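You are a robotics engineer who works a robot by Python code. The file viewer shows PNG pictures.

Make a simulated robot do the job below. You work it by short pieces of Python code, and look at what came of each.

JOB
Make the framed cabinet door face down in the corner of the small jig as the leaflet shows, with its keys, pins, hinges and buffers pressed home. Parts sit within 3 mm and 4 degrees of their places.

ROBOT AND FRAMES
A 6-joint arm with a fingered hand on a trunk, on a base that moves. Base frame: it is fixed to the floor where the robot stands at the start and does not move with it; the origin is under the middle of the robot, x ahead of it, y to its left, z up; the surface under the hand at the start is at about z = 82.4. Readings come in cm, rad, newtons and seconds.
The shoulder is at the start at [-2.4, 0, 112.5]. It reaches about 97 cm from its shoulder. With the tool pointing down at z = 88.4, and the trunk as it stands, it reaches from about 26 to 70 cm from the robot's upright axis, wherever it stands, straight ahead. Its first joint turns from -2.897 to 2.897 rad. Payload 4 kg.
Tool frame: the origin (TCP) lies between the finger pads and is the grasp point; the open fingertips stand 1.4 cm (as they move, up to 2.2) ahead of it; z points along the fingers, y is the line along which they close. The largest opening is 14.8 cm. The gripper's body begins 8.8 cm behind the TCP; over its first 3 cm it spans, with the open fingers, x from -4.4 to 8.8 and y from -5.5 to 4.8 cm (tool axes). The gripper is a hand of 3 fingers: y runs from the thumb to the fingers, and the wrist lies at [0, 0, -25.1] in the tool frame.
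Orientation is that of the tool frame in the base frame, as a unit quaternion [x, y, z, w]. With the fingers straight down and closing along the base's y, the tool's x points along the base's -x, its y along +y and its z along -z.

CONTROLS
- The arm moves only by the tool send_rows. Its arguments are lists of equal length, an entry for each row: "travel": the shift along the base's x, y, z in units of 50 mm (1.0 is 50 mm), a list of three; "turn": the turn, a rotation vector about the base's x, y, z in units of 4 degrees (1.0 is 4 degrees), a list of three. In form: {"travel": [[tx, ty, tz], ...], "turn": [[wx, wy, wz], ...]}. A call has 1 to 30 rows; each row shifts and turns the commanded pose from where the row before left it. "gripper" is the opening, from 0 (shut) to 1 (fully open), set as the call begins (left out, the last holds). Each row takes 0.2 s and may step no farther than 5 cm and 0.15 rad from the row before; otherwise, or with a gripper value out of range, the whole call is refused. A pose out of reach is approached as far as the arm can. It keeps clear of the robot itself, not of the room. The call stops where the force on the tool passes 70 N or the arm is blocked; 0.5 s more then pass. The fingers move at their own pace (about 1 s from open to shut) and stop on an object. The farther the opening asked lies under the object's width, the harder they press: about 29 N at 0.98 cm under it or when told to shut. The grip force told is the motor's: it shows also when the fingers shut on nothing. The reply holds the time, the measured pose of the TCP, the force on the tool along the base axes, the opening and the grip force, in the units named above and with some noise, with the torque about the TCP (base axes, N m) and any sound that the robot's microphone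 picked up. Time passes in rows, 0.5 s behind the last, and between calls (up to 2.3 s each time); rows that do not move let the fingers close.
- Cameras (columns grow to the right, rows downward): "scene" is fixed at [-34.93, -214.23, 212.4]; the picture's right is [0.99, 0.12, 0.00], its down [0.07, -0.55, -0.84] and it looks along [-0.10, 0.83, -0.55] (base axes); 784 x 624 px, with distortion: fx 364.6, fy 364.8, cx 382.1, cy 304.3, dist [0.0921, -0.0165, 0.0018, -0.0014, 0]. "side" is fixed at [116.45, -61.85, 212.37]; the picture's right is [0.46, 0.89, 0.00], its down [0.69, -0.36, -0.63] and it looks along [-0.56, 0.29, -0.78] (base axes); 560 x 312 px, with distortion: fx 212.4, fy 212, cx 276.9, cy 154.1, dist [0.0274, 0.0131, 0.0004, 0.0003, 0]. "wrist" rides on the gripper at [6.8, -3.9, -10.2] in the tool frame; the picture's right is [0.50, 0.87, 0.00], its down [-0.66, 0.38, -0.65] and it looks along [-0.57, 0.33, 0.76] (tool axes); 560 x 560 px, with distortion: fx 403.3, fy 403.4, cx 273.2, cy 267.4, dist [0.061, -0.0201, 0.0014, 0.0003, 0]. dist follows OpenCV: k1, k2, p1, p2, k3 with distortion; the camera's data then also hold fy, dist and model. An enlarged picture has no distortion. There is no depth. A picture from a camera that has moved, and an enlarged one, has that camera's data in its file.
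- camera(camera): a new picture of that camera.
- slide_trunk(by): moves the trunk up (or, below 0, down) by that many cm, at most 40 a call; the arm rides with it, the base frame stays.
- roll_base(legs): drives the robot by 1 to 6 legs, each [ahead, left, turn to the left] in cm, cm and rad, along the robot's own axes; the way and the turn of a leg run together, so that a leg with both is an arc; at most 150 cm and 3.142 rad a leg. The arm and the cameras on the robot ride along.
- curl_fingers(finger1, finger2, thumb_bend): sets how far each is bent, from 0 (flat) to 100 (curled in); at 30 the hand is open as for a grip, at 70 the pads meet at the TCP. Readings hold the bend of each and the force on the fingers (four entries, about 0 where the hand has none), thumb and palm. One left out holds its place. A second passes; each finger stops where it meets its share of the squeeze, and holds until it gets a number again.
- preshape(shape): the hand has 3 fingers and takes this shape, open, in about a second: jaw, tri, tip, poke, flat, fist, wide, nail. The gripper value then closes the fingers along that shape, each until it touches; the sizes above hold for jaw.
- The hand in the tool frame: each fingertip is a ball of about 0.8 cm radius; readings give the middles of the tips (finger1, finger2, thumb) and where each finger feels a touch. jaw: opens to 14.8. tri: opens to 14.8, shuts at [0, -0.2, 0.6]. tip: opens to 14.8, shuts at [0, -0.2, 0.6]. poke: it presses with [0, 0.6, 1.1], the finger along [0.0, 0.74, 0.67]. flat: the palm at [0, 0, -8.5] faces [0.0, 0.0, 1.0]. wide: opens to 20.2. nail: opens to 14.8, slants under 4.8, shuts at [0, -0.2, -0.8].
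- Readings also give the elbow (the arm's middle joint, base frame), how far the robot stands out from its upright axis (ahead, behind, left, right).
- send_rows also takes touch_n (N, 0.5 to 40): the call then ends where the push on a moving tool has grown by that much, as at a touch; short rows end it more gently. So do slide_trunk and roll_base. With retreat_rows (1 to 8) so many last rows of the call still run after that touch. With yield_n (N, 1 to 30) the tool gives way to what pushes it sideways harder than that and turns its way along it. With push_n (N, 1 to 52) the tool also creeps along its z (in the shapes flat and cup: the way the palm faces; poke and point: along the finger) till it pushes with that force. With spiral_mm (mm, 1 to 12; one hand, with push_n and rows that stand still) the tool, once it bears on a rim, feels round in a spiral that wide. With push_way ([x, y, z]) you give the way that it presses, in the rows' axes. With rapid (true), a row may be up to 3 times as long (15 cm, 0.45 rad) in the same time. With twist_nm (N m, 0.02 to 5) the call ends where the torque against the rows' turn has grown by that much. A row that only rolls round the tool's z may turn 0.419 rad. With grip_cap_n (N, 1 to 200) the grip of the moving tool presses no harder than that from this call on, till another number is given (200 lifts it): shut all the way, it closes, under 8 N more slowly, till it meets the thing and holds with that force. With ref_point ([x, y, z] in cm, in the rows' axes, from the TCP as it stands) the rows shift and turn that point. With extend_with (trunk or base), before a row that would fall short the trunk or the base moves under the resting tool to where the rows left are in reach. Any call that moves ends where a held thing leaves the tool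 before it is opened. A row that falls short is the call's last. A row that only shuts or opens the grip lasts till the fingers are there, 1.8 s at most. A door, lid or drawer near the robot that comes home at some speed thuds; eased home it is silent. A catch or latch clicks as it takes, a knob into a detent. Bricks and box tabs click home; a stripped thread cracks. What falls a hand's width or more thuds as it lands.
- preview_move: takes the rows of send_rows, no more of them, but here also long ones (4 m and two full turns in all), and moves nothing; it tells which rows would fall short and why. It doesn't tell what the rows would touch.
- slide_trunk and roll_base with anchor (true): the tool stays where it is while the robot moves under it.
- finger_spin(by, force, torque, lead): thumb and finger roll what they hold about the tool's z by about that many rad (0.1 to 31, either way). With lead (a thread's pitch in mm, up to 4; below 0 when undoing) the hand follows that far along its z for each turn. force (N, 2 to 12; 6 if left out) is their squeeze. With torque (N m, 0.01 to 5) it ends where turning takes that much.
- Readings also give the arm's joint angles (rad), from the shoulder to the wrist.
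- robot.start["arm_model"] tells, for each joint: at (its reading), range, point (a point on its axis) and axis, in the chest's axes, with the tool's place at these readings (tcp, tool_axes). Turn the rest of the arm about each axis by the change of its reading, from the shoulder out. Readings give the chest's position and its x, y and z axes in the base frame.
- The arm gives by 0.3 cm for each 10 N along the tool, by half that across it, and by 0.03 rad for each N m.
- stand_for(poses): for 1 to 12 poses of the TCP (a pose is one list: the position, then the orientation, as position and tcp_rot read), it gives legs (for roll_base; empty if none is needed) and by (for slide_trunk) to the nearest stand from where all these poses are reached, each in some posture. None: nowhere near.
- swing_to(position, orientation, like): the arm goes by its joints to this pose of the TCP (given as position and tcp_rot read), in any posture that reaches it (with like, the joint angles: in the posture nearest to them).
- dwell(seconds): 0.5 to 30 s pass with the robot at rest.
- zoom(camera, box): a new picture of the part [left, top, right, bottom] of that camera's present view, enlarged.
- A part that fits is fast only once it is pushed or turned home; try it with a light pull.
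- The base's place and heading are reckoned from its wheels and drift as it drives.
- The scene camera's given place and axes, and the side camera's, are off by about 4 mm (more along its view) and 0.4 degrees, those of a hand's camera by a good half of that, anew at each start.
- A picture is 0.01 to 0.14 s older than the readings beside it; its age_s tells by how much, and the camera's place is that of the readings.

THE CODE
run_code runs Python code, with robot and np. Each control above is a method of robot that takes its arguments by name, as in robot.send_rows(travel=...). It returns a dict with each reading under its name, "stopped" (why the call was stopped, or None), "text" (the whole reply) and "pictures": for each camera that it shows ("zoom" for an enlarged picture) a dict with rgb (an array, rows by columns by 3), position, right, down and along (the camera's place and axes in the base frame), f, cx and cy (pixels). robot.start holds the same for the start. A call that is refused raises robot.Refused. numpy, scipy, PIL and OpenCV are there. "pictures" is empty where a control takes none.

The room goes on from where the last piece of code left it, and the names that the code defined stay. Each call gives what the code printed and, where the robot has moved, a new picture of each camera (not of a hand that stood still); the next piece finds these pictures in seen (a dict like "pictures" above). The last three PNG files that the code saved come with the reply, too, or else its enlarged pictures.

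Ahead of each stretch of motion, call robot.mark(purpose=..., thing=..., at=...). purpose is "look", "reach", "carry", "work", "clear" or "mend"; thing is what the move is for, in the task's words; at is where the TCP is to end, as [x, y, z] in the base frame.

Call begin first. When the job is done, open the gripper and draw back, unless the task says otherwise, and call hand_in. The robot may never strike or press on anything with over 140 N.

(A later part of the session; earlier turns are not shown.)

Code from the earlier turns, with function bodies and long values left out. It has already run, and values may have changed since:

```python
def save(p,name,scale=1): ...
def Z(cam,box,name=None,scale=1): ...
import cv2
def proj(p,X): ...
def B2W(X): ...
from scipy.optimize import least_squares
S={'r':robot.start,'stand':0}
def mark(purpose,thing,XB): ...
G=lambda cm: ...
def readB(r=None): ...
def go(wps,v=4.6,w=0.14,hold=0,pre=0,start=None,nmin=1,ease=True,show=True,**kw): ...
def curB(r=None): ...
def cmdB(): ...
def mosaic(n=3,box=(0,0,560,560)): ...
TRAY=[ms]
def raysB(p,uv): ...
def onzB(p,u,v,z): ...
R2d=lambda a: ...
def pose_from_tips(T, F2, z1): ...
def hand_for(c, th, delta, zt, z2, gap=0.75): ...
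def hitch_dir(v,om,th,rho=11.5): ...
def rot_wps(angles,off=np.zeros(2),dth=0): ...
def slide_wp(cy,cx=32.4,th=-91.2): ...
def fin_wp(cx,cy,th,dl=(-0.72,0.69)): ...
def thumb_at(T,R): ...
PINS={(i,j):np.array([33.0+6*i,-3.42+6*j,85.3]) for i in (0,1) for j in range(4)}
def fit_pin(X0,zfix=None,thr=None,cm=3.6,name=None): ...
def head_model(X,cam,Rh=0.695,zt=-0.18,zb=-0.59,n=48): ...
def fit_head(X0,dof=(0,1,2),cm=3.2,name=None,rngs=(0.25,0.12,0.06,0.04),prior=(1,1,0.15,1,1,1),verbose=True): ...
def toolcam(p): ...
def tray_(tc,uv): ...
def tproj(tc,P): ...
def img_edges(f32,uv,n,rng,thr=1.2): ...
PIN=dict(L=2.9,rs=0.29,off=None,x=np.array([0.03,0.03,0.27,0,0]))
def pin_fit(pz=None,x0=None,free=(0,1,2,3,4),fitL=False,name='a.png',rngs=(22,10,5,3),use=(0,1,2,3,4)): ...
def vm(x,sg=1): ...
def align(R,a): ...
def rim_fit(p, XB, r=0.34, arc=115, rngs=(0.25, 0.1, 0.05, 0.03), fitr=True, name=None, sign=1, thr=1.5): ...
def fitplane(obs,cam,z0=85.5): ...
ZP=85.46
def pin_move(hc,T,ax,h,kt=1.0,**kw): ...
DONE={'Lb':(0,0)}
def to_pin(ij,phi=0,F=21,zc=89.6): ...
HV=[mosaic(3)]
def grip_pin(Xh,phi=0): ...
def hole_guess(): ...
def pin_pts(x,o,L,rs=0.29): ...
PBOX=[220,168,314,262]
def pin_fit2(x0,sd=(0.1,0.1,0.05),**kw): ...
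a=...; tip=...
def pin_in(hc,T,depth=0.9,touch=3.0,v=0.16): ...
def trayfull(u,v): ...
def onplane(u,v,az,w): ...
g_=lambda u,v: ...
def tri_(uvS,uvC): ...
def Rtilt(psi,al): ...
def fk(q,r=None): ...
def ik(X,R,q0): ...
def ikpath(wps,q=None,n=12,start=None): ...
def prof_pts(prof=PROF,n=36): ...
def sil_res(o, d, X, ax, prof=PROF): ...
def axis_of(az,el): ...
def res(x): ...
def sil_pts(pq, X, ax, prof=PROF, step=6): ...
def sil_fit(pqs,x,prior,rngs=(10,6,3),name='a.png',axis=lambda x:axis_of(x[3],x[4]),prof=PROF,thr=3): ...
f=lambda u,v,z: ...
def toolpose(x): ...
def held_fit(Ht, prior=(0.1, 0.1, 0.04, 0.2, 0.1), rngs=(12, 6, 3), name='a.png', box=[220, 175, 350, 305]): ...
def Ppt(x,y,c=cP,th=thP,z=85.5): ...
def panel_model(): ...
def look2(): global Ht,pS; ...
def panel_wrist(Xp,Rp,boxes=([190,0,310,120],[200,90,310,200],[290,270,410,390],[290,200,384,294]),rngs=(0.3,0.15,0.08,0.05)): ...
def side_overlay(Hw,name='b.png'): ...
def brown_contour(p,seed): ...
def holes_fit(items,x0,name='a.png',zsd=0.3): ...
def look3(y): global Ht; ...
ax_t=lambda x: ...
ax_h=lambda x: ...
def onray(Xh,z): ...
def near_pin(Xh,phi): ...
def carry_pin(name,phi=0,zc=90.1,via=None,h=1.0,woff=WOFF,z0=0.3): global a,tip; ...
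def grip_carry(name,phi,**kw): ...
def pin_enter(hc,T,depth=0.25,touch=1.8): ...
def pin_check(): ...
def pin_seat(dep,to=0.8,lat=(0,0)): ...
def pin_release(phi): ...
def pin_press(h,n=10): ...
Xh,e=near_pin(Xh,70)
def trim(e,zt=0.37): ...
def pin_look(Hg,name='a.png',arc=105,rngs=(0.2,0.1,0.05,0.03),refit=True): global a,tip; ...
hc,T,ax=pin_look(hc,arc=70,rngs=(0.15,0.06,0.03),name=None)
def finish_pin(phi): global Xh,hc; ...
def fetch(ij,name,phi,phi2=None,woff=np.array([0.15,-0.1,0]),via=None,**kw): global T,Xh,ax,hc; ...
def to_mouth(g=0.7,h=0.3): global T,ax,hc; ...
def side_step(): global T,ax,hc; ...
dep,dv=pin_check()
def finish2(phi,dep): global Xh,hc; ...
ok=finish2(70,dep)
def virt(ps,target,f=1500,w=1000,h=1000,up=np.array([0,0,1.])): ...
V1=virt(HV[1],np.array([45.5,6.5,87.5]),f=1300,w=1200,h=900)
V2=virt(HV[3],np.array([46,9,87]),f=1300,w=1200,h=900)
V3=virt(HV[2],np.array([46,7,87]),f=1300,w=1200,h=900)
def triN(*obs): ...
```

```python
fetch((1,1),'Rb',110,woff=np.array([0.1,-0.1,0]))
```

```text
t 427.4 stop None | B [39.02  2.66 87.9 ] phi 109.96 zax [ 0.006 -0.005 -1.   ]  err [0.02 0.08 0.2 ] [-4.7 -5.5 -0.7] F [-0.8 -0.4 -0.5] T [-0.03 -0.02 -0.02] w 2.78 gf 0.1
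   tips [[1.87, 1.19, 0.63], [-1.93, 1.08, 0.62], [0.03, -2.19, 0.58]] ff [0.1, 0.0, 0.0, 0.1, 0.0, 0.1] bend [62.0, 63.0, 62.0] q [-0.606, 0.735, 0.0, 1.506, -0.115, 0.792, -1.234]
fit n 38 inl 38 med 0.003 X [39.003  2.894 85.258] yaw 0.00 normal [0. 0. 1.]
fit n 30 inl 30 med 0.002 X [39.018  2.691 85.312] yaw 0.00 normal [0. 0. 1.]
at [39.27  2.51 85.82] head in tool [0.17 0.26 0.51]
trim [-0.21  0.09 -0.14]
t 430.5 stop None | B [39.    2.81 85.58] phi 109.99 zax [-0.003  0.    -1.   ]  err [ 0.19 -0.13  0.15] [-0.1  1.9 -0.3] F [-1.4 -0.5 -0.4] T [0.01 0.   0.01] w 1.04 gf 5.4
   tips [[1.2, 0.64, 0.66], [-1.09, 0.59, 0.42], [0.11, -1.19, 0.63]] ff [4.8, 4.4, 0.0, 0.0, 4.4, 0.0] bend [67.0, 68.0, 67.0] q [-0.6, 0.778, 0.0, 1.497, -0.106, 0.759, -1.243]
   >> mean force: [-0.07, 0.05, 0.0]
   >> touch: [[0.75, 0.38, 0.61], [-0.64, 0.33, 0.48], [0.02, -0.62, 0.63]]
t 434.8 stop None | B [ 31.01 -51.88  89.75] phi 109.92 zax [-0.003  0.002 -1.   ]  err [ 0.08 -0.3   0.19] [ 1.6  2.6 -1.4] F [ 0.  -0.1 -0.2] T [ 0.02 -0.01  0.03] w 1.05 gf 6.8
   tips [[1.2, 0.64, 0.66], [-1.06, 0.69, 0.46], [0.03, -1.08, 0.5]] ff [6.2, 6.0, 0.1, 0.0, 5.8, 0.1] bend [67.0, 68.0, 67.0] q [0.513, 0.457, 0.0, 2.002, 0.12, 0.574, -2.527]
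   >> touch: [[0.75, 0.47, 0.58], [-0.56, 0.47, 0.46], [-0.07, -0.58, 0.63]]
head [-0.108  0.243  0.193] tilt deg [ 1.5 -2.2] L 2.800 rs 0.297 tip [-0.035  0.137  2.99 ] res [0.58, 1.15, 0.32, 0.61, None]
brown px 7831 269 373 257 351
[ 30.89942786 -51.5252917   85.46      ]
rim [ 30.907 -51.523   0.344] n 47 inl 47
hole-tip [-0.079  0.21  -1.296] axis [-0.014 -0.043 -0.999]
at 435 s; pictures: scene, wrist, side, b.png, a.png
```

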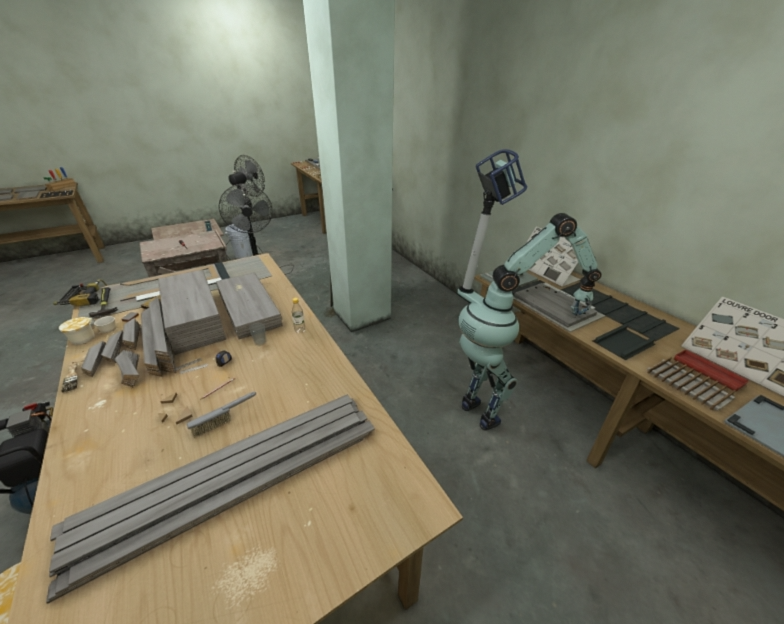

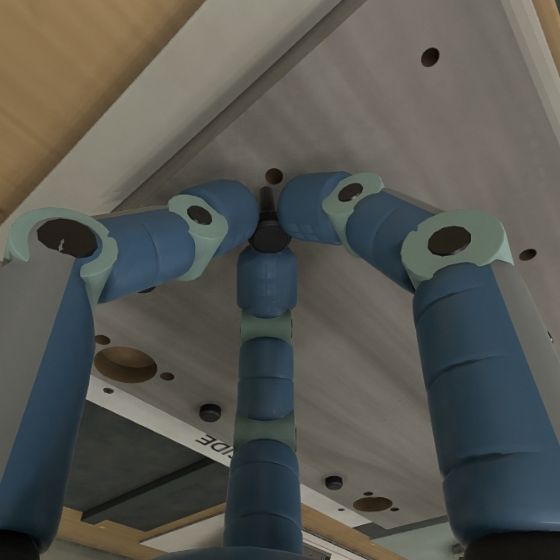

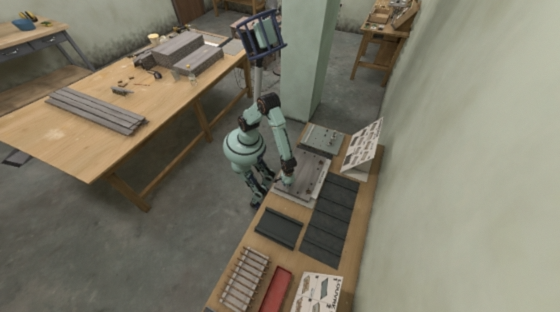

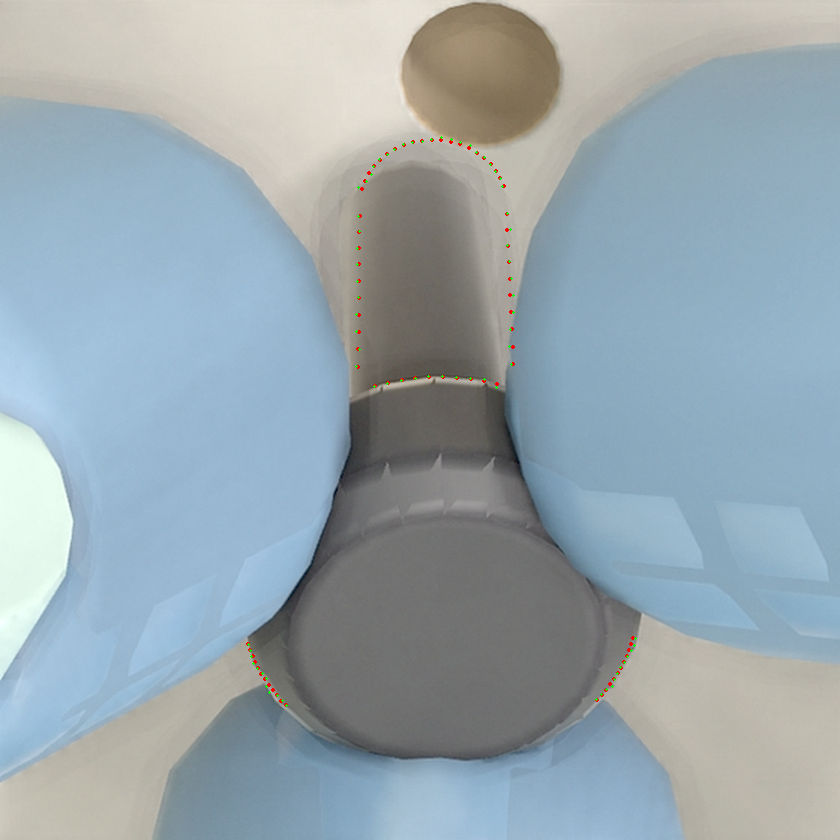

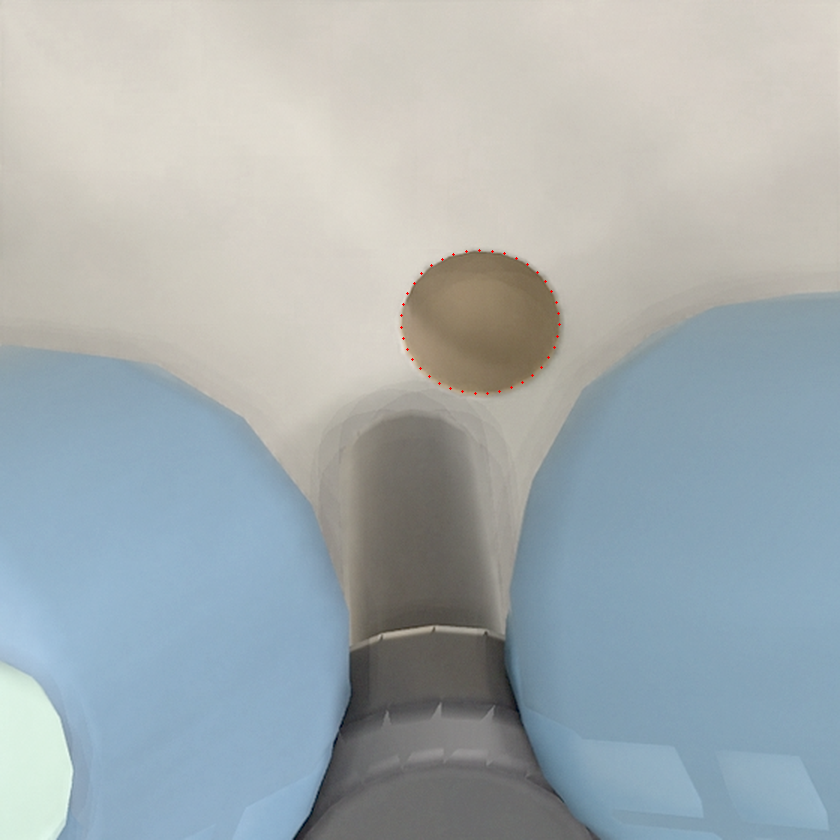

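```python
def pin_refit(u,v,z=None):
    # (u,v): top of the tip's arc in the 1.5x picture of PBOX
    global tip,a
    pz=robot.zoom(camera='wrist',box=PBOX)['pictures']['zoom']; tc=toolcam(pz); x=PIN['x'].copy()
    f=lambda y: tproj(tc,pin_pts(np.r_[x[:3],y],tc[0],2.8,0.297)[0][10])-(np.array([u,v])+0.5)/1.5+0.5
    x[3:]=least_squares(f,x[3:]).x
    x,tip,a,e,K=pin_fit(pz,x0=x,sd=(0.1,0.1,0.01),use=(0,1,2,3),name='b.png',rngs=(5,3,3)); PIN['x']=x[:5].copy()
pin_refit(414,162); hc,T,ax=pin_look(hc,refit=False,name=None)
```

```text
head [-0.099  0.245  0.192] tilt deg [-1.5 -2.1] L 2.800 rs 0.297 tip [-0.174  0.141  2.989] res [1.38, 1.28, 0.39, 0.6, None]
rim [ 30.907 -51.523   0.344] n 47 inl 47
hole-tip [-0.208  0.159 -1.297] axis [ 0.035 -0.024 -0.999]
at 435 s; pictures: b.png
```

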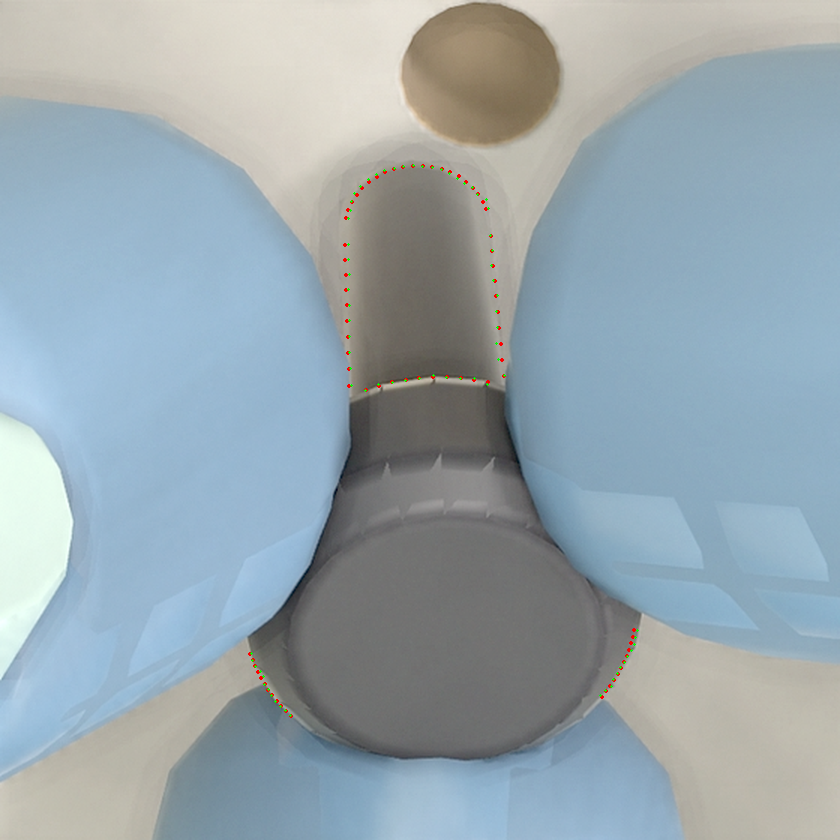

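```python
to_mouth(g=0.8,h=0.42); print(readB()[0],cmdB()[0])
```

```text
t 436.1 stop None | B [ 30.92 -51.76  88.83] phi 110.01 zax [-0.003  0.002 -1.   ]  err [ 0.09 -0.16  0.05] [1.2 2.1 0.9] F [-0.7  0.4  0. ] T [ 0.03 -0.04 -0.02] w 1.1 gf 6.8
   tips [[1.07, 0.56, 0.46], [-1.0, 0.62, 0.48], [0.0, -1.24, 0.49]] ff [6.8, 6.4, 0.0, 0.0, 5.7, 0.1] bend [68.0, 68.0, 67.0] q [0.51, 0.475, 0.0, 2.005, 0.124, 0.552, -2.527]
   >> touch: [[0.64, 0.37, 0.61], [-0.61, 0.5, 0.51], [0.04, -0.6, 0.56]]
head [-0.118  0.219  0.175] tilt deg [-0.5 -2.1] L 2.800 rs 0.297 tip [-0.142  0.115  2.973] res [0.2, 1.0, 0.3, 0.41, None]
rim [ 30.896 -51.515   0.344] n 47 inl 43
hole-tip [-0.106  0.084 -0.402] axis [ 0.017 -0.03  -0.999]
[ 30.91631048 -51.84584626  88.95      ] [ 30.82918189 -51.60237399  88.78161583]
at 436 s; pictures: scene, wrist, side, b.png
```

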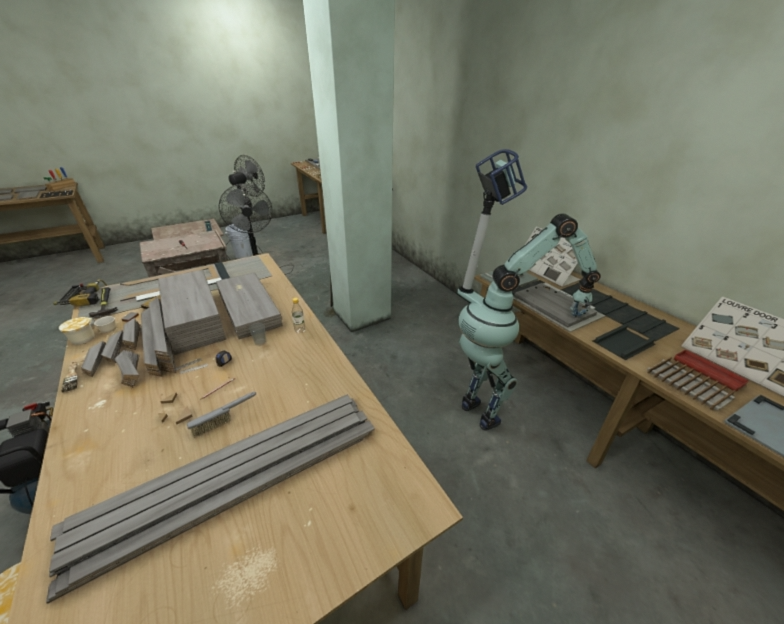

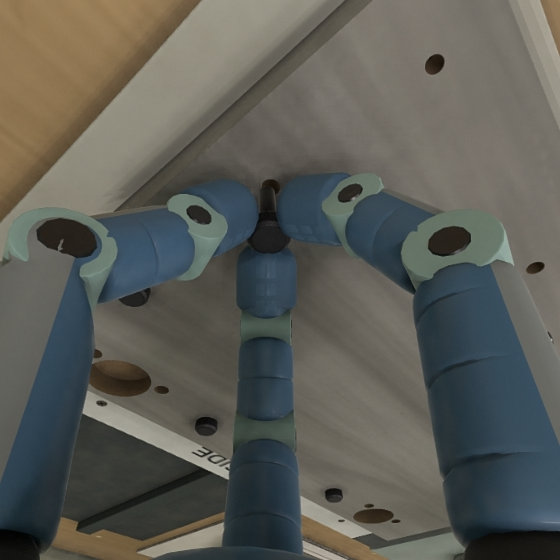

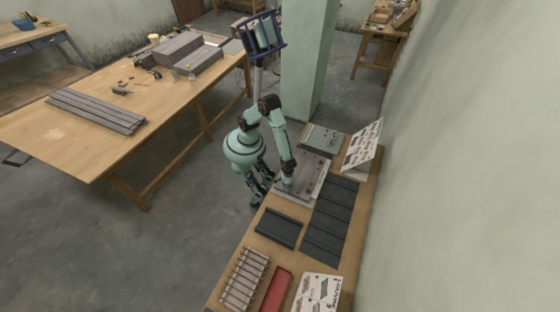

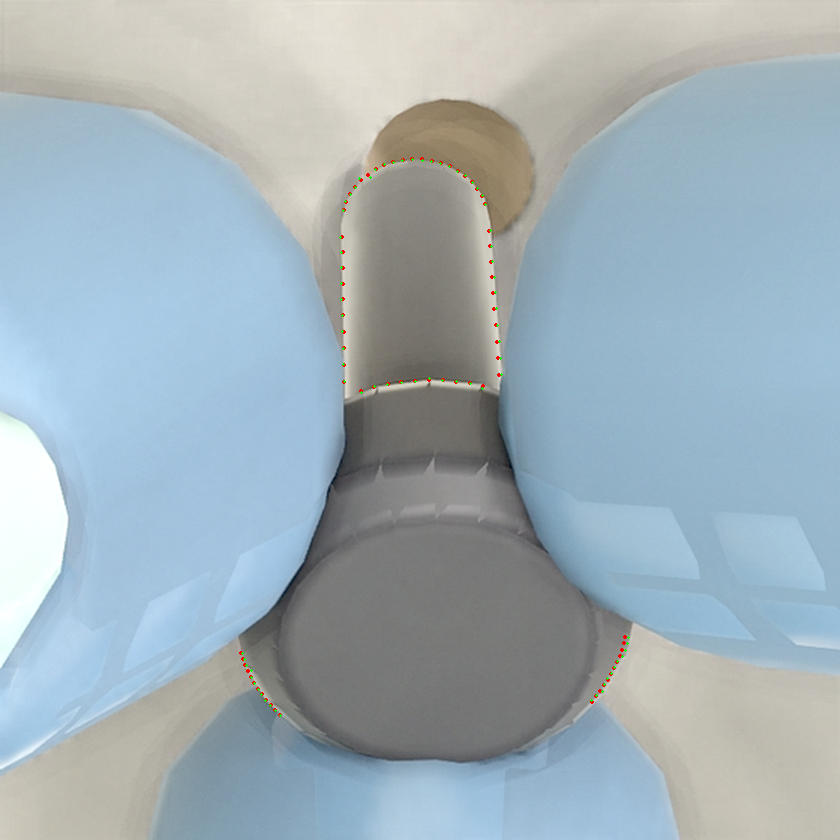

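```python
side_step(); print(readB()[0],cmdB()[0])
```

```text
t 436.9 stop None | B [ 30.96 -51.54  88.67] phi 110.03 zax [-0.002  0.    -1.   ]  err [ 0.23 -0.01  0.06] [-0.6  1.   1.2] F [ 1.4  0.2 -0.2] T [-0.   -0.02 -0.01] w 1.1 gf 7.1
   tips [[1.07, 0.56, 0.46], [-1.0, 0.62, 0.48], [0.0, -1.24, 0.49]] ff [6.8, 6.4, 0.0, 0.0, 5.9, 0.0] bend [68.0, 68.0, 67.0] q [0.508, 0.475, 0.0, 2.012, 0.124, 0.543, -2.527]
   >> touch: [[0.64, 0.4, 0.49], [-0.63, 0.52, 0.53], [0.04, -0.55, 0.62]]
head [-0.117  0.218  0.172] tilt deg [-0.5 -2.1] L 2.800 rs 0.297 tip [-0.141  0.114  2.97 ] res [0.32, 0.97, 0.31, 0.54, None]
rim [ 31.014 -51.46    0.344] n 47 inl 44
hole-tip [-0.031 -0.077 -0.24 ] axis [ 0.019 -0.032 -0.999]
[ 30.76143539 -51.60312479  88.66      ] [ 30.73347894 -51.52661494  88.60965473]
at 437 s; pictures: scene, wrist, side, b.png
```

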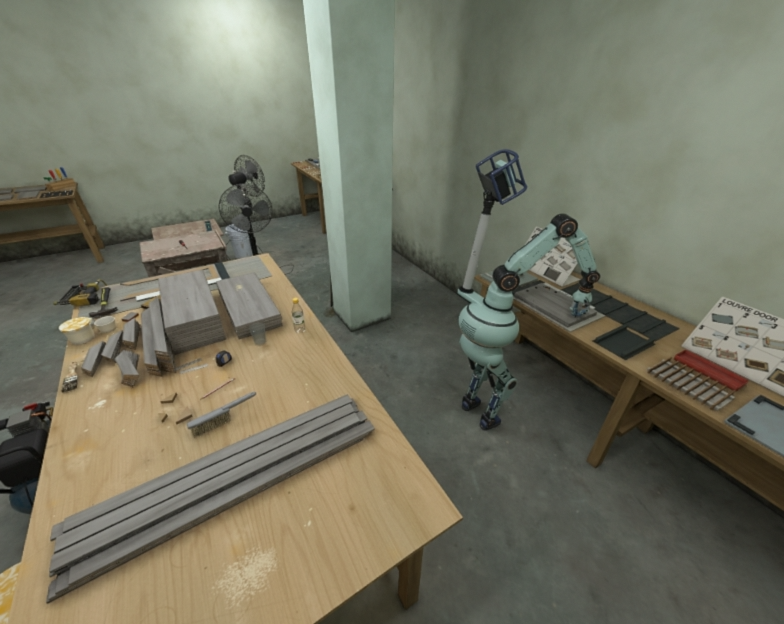

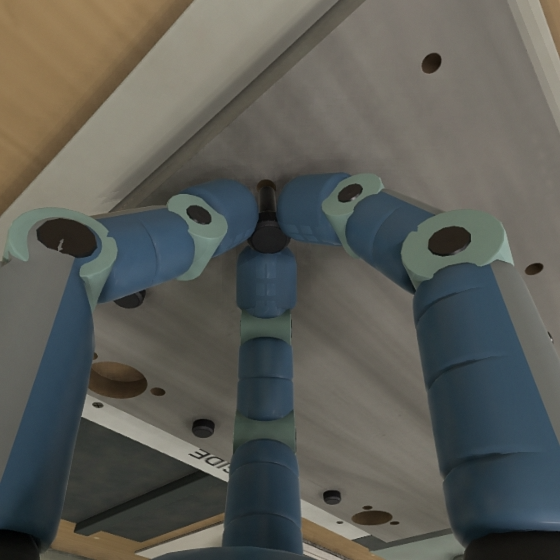

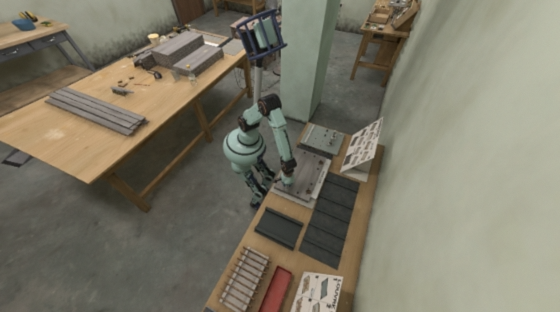

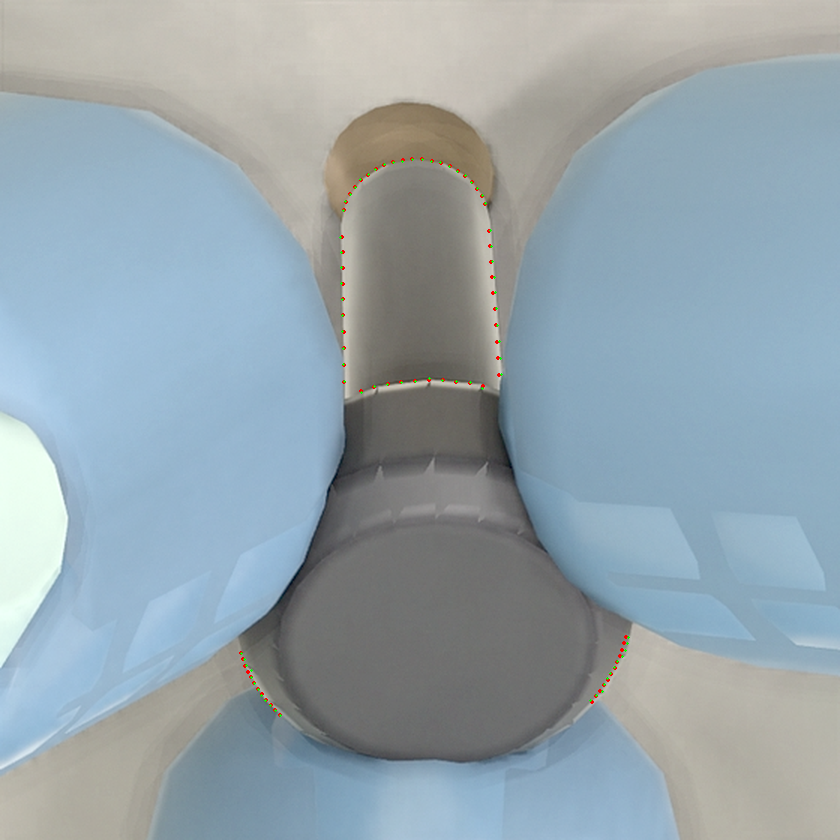

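```python
X,R=cmdB(); d=(hc-T)*0.7
go([(X+[d[0],d[1],-0.05],R),(X+[d[0],d[1],-0.42],R)],v=0.11,touch_n=1.5,ease=False)
dep,dv=pin_check()
```

```text
t 438.2 stop None | B [ 30.79 -51.57  88.47] phi 109.99 zax [ 0.     0.001 -1.   ]  err [0.08 0.01 0.28] [ 0.4 -1.5  0.5] F [ 0.2  0.1 -0.4] T [-0.01  0.01 -0.02] w 1.1 gf 6.7
   tips [[1.07, 0.56, 0.46], [-1.0, 0.62, 0.48], [0.0, -1.24, 0.49]] ff [6.8, 6.4, 0.0, 0.0, 5.7, 0.0] bend [68.0, 68.0, 67.0] q [0.51, 0.482, 0.0, 2.012, 0.126, 0.536, -2.531]
   >> touch: [[0.59, 0.41, 0.54], [-0.62, 0.57, 0.52], [-0.03, -0.54, 0.64]]
head [-0.107  0.223  0.15 ] tilt deg [ 2.7 -4.3] L 2.800 rs 0.297 tip [0.023 0.014 2.939] res [None, 0.09, 0.18, 0.59, None]
depth -0.04 head moved px [1.7 1.6]
at 438 s; pictures: scene, wrist, side, a.png
```

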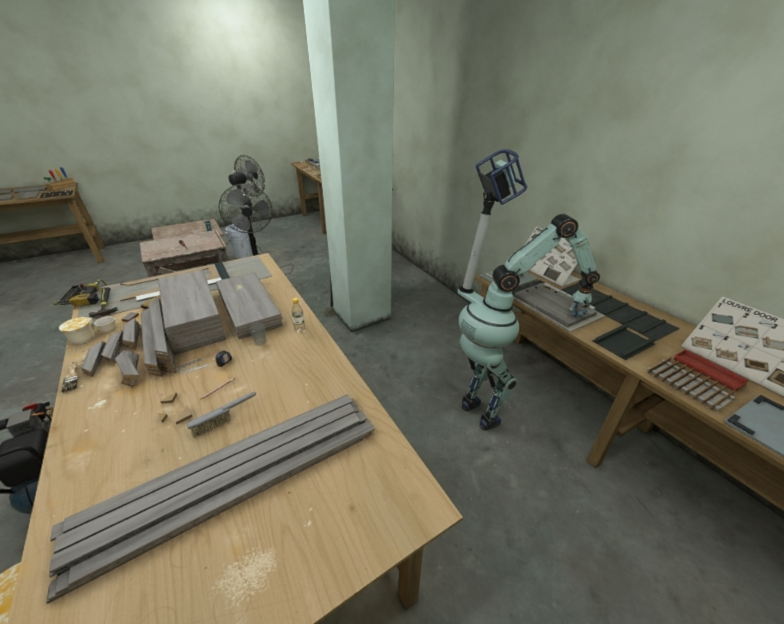

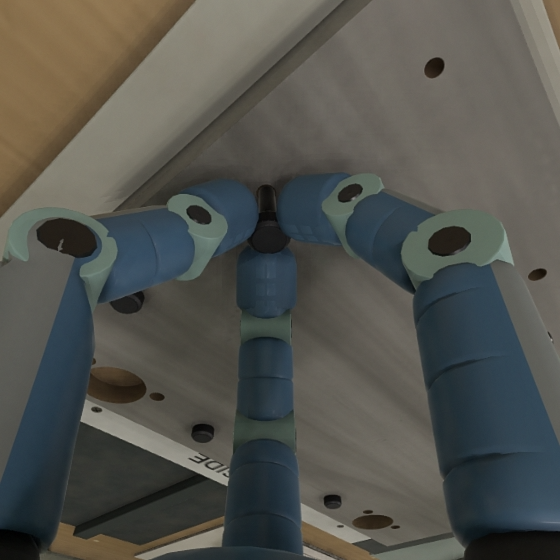

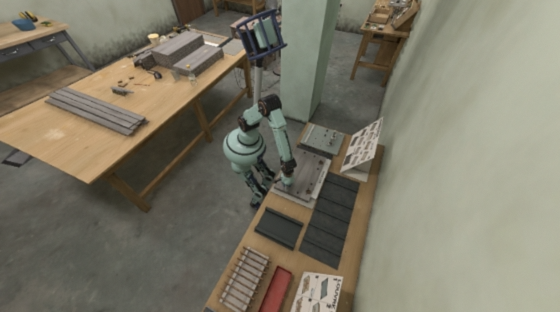

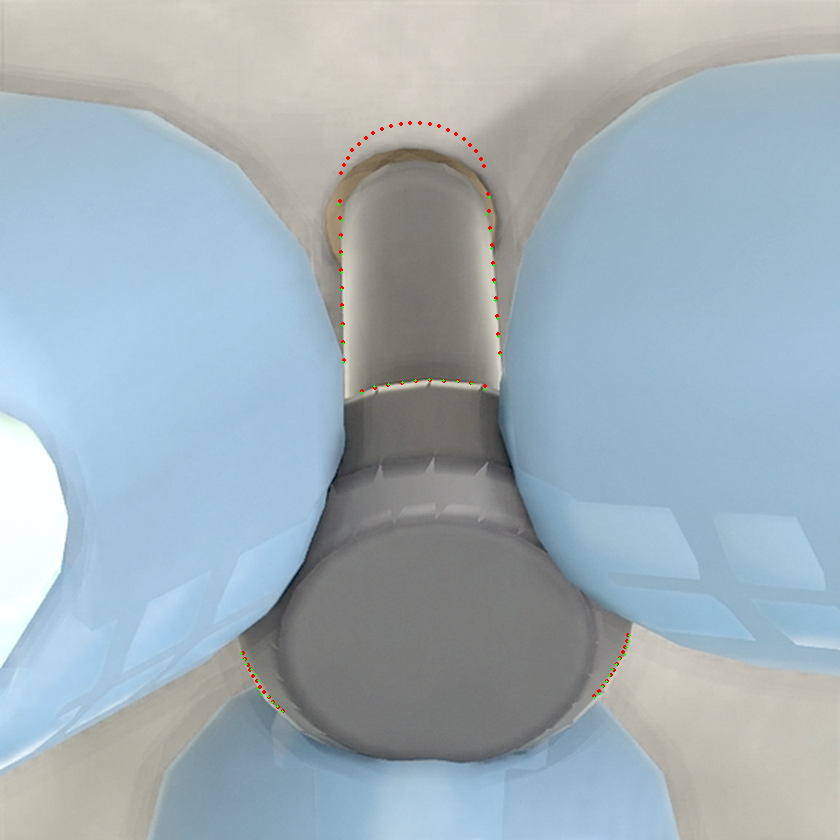

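```python
X,R=cmdB(); go([(X+[0,0,-0.25],R),(X+[0.03,-0.05,-0.68],R)],v=0.12,touch_n=1.6,ease=False)
dep,dv=pin_check()
```

```text
t 439.9 stop stopped in row 6: the force on the tool changed by as much as was asked; the commanded pose now lies on the row's line, as far along as the tool got | B [ 30.9  -51.59  87.77] phi 110.02 zax [-0.004  0.001 -1.   ]  F [0.3 0.1 0.2] T [-0.02 -0.01  0.01] w 1.11 gf 6.7
   tips [[1.07, 0.56, 0.46], [-1.0, 0.62, 0.48], [0.0, -1.24, 0.49]] ff [7.0, 7.0, 0.0, 0.0, 5.7, 0.0] bend [68.0, 68.0, 67.0] q [0.508, 0.496, 0.0, 2.012, 0.129, 0.524, -2.532]
   >> touch: [[0.59, 0.4, 0.44], [-0.59, 0.54, 0.58], [0.03, -0.58, 0.54]]
   >> stopped in row 6: the force on the tool changed by as much as was asked; the commanded pose now lies on the row's line, as far along as the tool got
head [-0.089  0.197  0.107] tilt deg [ 0.7 -2.6] L 2.800 rs 0.297 tip [-0.056  0.072  2.904] res [None, 0.33, 0.36, 0.48, None]
depth 0.66 head moved px [-1.1  2.2]
at 440 s; pictures: scene, wrist, side, a.png
```

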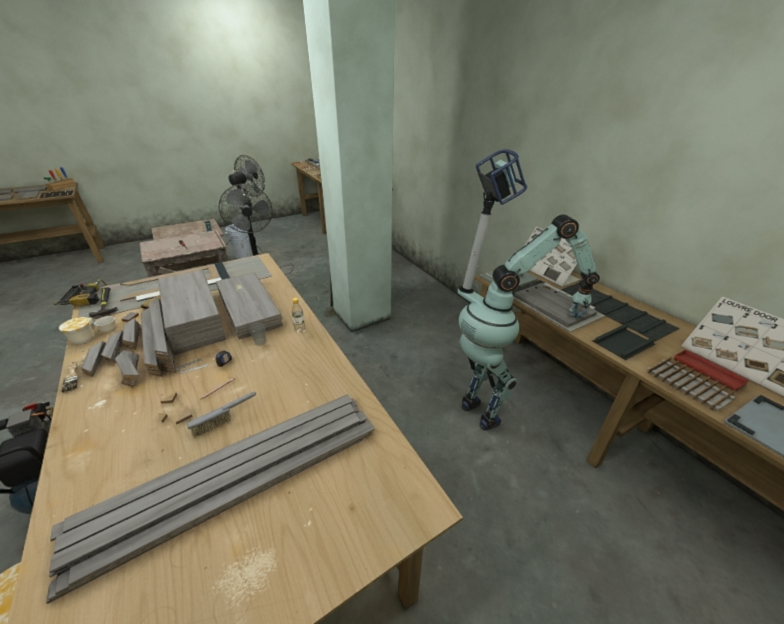

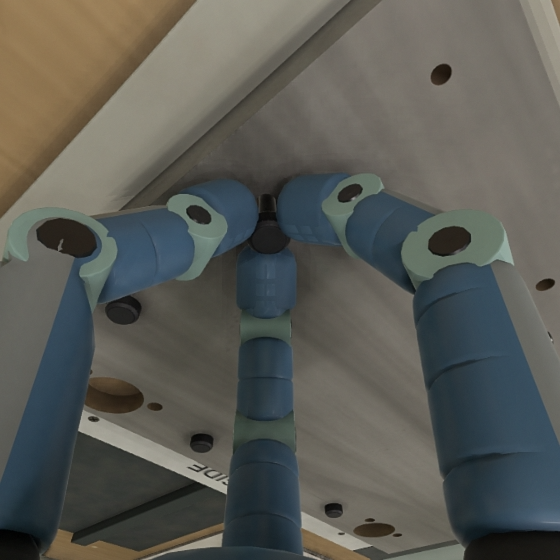

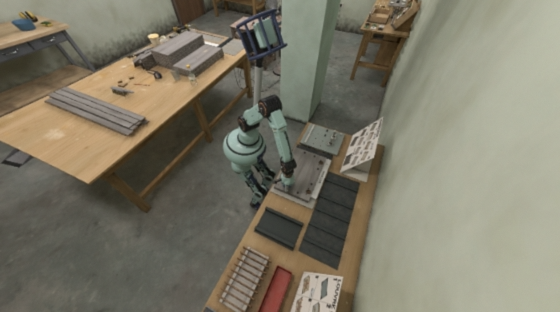

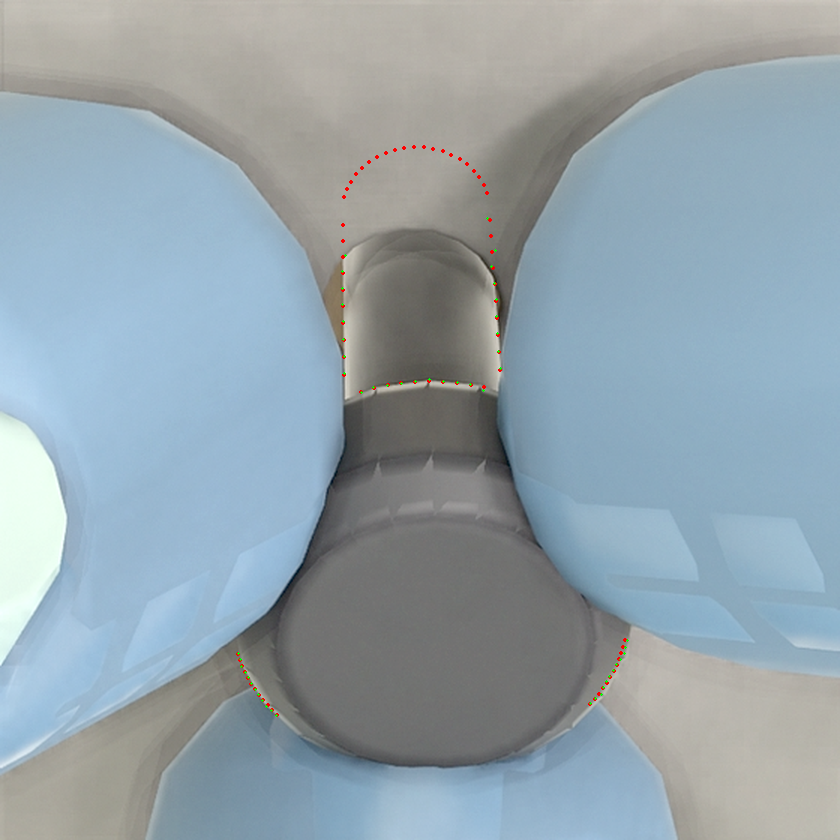

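```python
def finish3(phi,rise=1.5):
    global hc,Xh
    X,R=cmdB(); Xm,_=curB(); mark('work','pin',np.r_[Xm[:2],87.45])
    go([(np.r_[X[:2],max(X[2]+1.3,89.4)],phi)],v=0.8,pre=1,gripper=G(1.8),show=False)
    X,R=curB(); p=Z('wrist',[220,150,314,244])
    hc=rim_fit(p,np.r_[hc[:2],ZP],r=0.344,fitr=False,arc=95,rngs=(0.25,0.12,0.06,0.03))[0]
    Xh,info=fit_head(np.r_[hc[:2],87.62],name='b.png',rngs=(0.3,0.15,0.08,0.04),prior=(1,1,0.05,1,1,1))
    print('lean',(Xh-hc)[:2].round(2),'head in tool',(R.T@(Xh-X)).round(2))
    if np.linalg.norm((Xh-hc)[:2])>0.22: print('LEAN'); return False
    return pin_press(hc)
ok=finish3(110); print(ok)
```

```text
rim [ 30.907 -51.329   0.344] n 47 inl 37
fit n 28 inl 28 med 0.005 X [ 30.841 -51.262  87.704] yaw 0.00 normal [0. 0. 1.]
lean [-0.07  0.07] head in tool [-0.16  0.11  1.86]
t 444.4 stop None | B [ 30.88 -51.57  87.6 ] phi 109.96 zax [ 0.005 -0.006 -1.   ]  F [-1.9  0.8 15.4] T [0.07 0.09 0.02] w 0.01 gf 5.0
   tips [[0.64, 0.29, 0.61], [-0.63, 0.23, 0.76], [-0.08, -0.77, 0.67]] ff [21.4, 0.0, 0.0, 0.1, 0.1, 0.1] bend [71.0, 70.0, 70.0] q [0.504, 0.501, 0.0, 2.014, 0.131, 0.51, -2.531]
   >> mean force: [-0.83, -0.33, 7.28]
   >> touch: [[0.28, 0.18, 1.08], -, -]
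   >> heard: snap
True
at 444 s; pictures: scene, wrist, side, b.png
```

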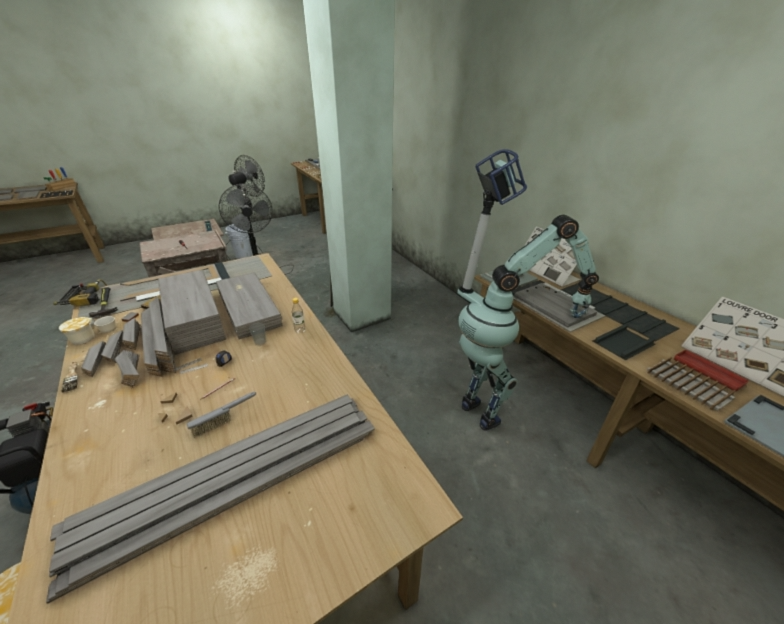

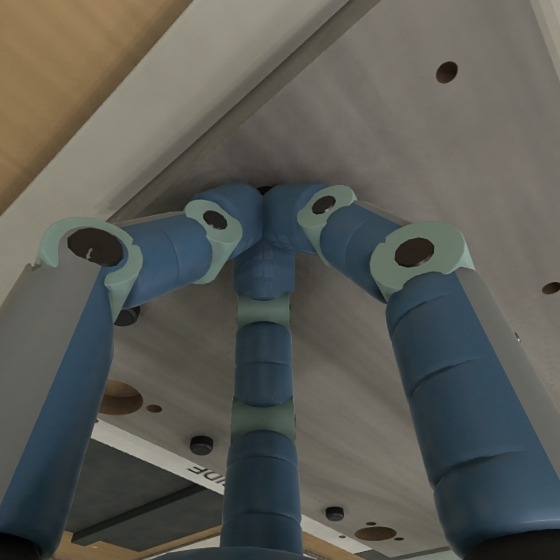

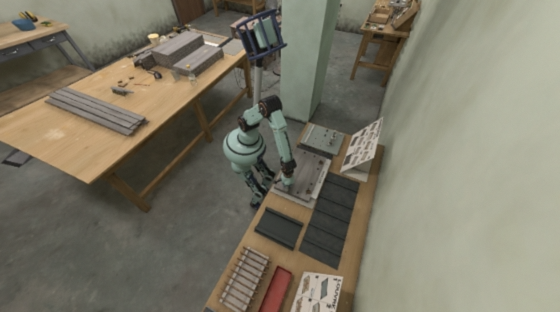

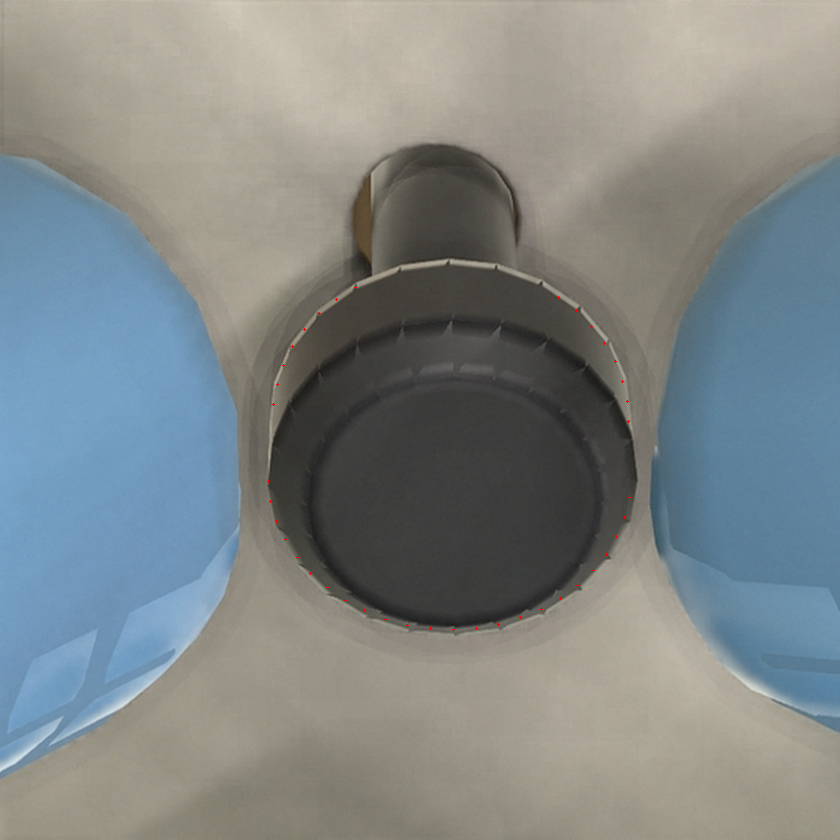

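```python
DONE['Rb']=(1,1)
def fetch(ij,name,phi,phi2=None,woff=np.array([0.15,-0.1,0]),via=None,F=24,**kw):
    global Xh,hc,T,ax
    Xh,info=to_pin(ij,phi=phi,F=F,**kw); HV.append(mosaic(3))
    assert info['inl']>18 and np.linalg.norm(Xh-PINS[ij])<0.8
    Xh,e=near_pin(Xh,phi); assert np.linalg.norm(e-[0,0.1,0.35])<0.5
    trim(e,zt=0.42); hc,T,ax=grip_carry(name,phi if phi2 is None else phi2,woff=woff,via=via)
fetch((1,2),'Nb',110,woff=np.array([0.05,-0.1,0]),F=15)
```

```text
t 448.1 stop None | B [39.08  8.61 87.83] phi 109.99 zax [-0.001  0.002 -1.   ]  err [0.08 0.03 0.13] [ 1.9  0.7 -0.2] F [0.6 0.1 0.3] T [0.01 0.01 0.  ] w 2.91 gf 0.0
   tips [[1.89, 1.13, 0.63], [-1.87, 1.08, 0.56], [0.02, -2.17, 0.57]] ff [0.0, 0.0, 0.1, 0.1, 0.0, 0.1] bend [62.0, 63.0, 62.0] q [-0.681, 0.824, 0.0, 1.33, -0.106, 0.885, -1.171]
fit n 35 inl 35 med 0.003 X [38.961  8.981 85.253] yaw 0.00 normal [0. 0. 1.]
fit n 32 inl 32 med 0.002 X [39.042  8.856 85.265] yaw 0.00 normal [0. 0. 1.]
at [38.89  8.88 85.47] head in tool [-0.13 -0.08  0.21]
trim [ 0.19 -0.12  0.21]
t 451.5 stop None | B [39.05  8.79 85.62] phi 110.05 zax [ 0.001  0.    -1.   ]  err [-0.11  0.08 -0.21] [ 0.7 -0.8  0.9] F [-1.2 -0.6  0.4] T [-0.01  0.02  0.02] w 0.97 gf 6.6
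   tips [[1.1, 0.55, 0.56], [-1.15, 0.69, 0.56], [0.02, -1.29, 0.52]] ff [6.2, 6.6, 0.1, 0.0, 6.7, 0.0] bend [68.0, 68.0, 67.0] q [-0.681, 0.862, 0.0, 1.325, -0.11, 0.852, -1.166]
   >> mean force: [0.15, -0.17, 0.12]
   >> touch: [[0.68, 0.3, 0.61], [-0.58, 0.31, 0.69], [-0.11, -0.66, 0.63]]
t 455.7 stop None | B [ 24.75 -41.4   89.69] phi 110.01 zax [ 0.     0.001 -1.   ]  err [-0.04 -0.04  0.13] [ 1.5 -0.2  0.2] F [ 0.4 -0.8  0. ] T [ 0.04 -0.    0.02] w 1.05 gf 6.7
   tips [[1.1, 0.55, 0.56], [-1.05, 0.58, 0.6], [0.02, -1.29, 0.52]] ff [5.5, 7.0, 0.0, 0.0, 6.8, 0.0] bend [68.0, 68.0, 67.0] q [0.337, 0.29, 0.0, 2.337, 0.122, 0.391, -2.361]
   >> touch: [[0.62, 0.3, 0.64], [-0.6, 0.24, 0.51], [-0.08, -0.73, 0.67]]
head [-0.161  0.07   0.297] tilt deg [3.1 0.7] L 2.800 rs 0.297 tip [-0.012  0.104  3.092] res [1.61, 0.36, 0.34, 0.46, None]
brown px 8068 232 337 242 338
[ 24.74320201 -41.30068991  85.46      ]
rim [ 24.749 -41.293   0.344] n 47 inl 46
hole-tip [ 0.026 -0.003 -1.138] axis [-0.054 -0.005 -0.999]
at 456 s; pictures: scene, wrist, side, b.png, a.png
```

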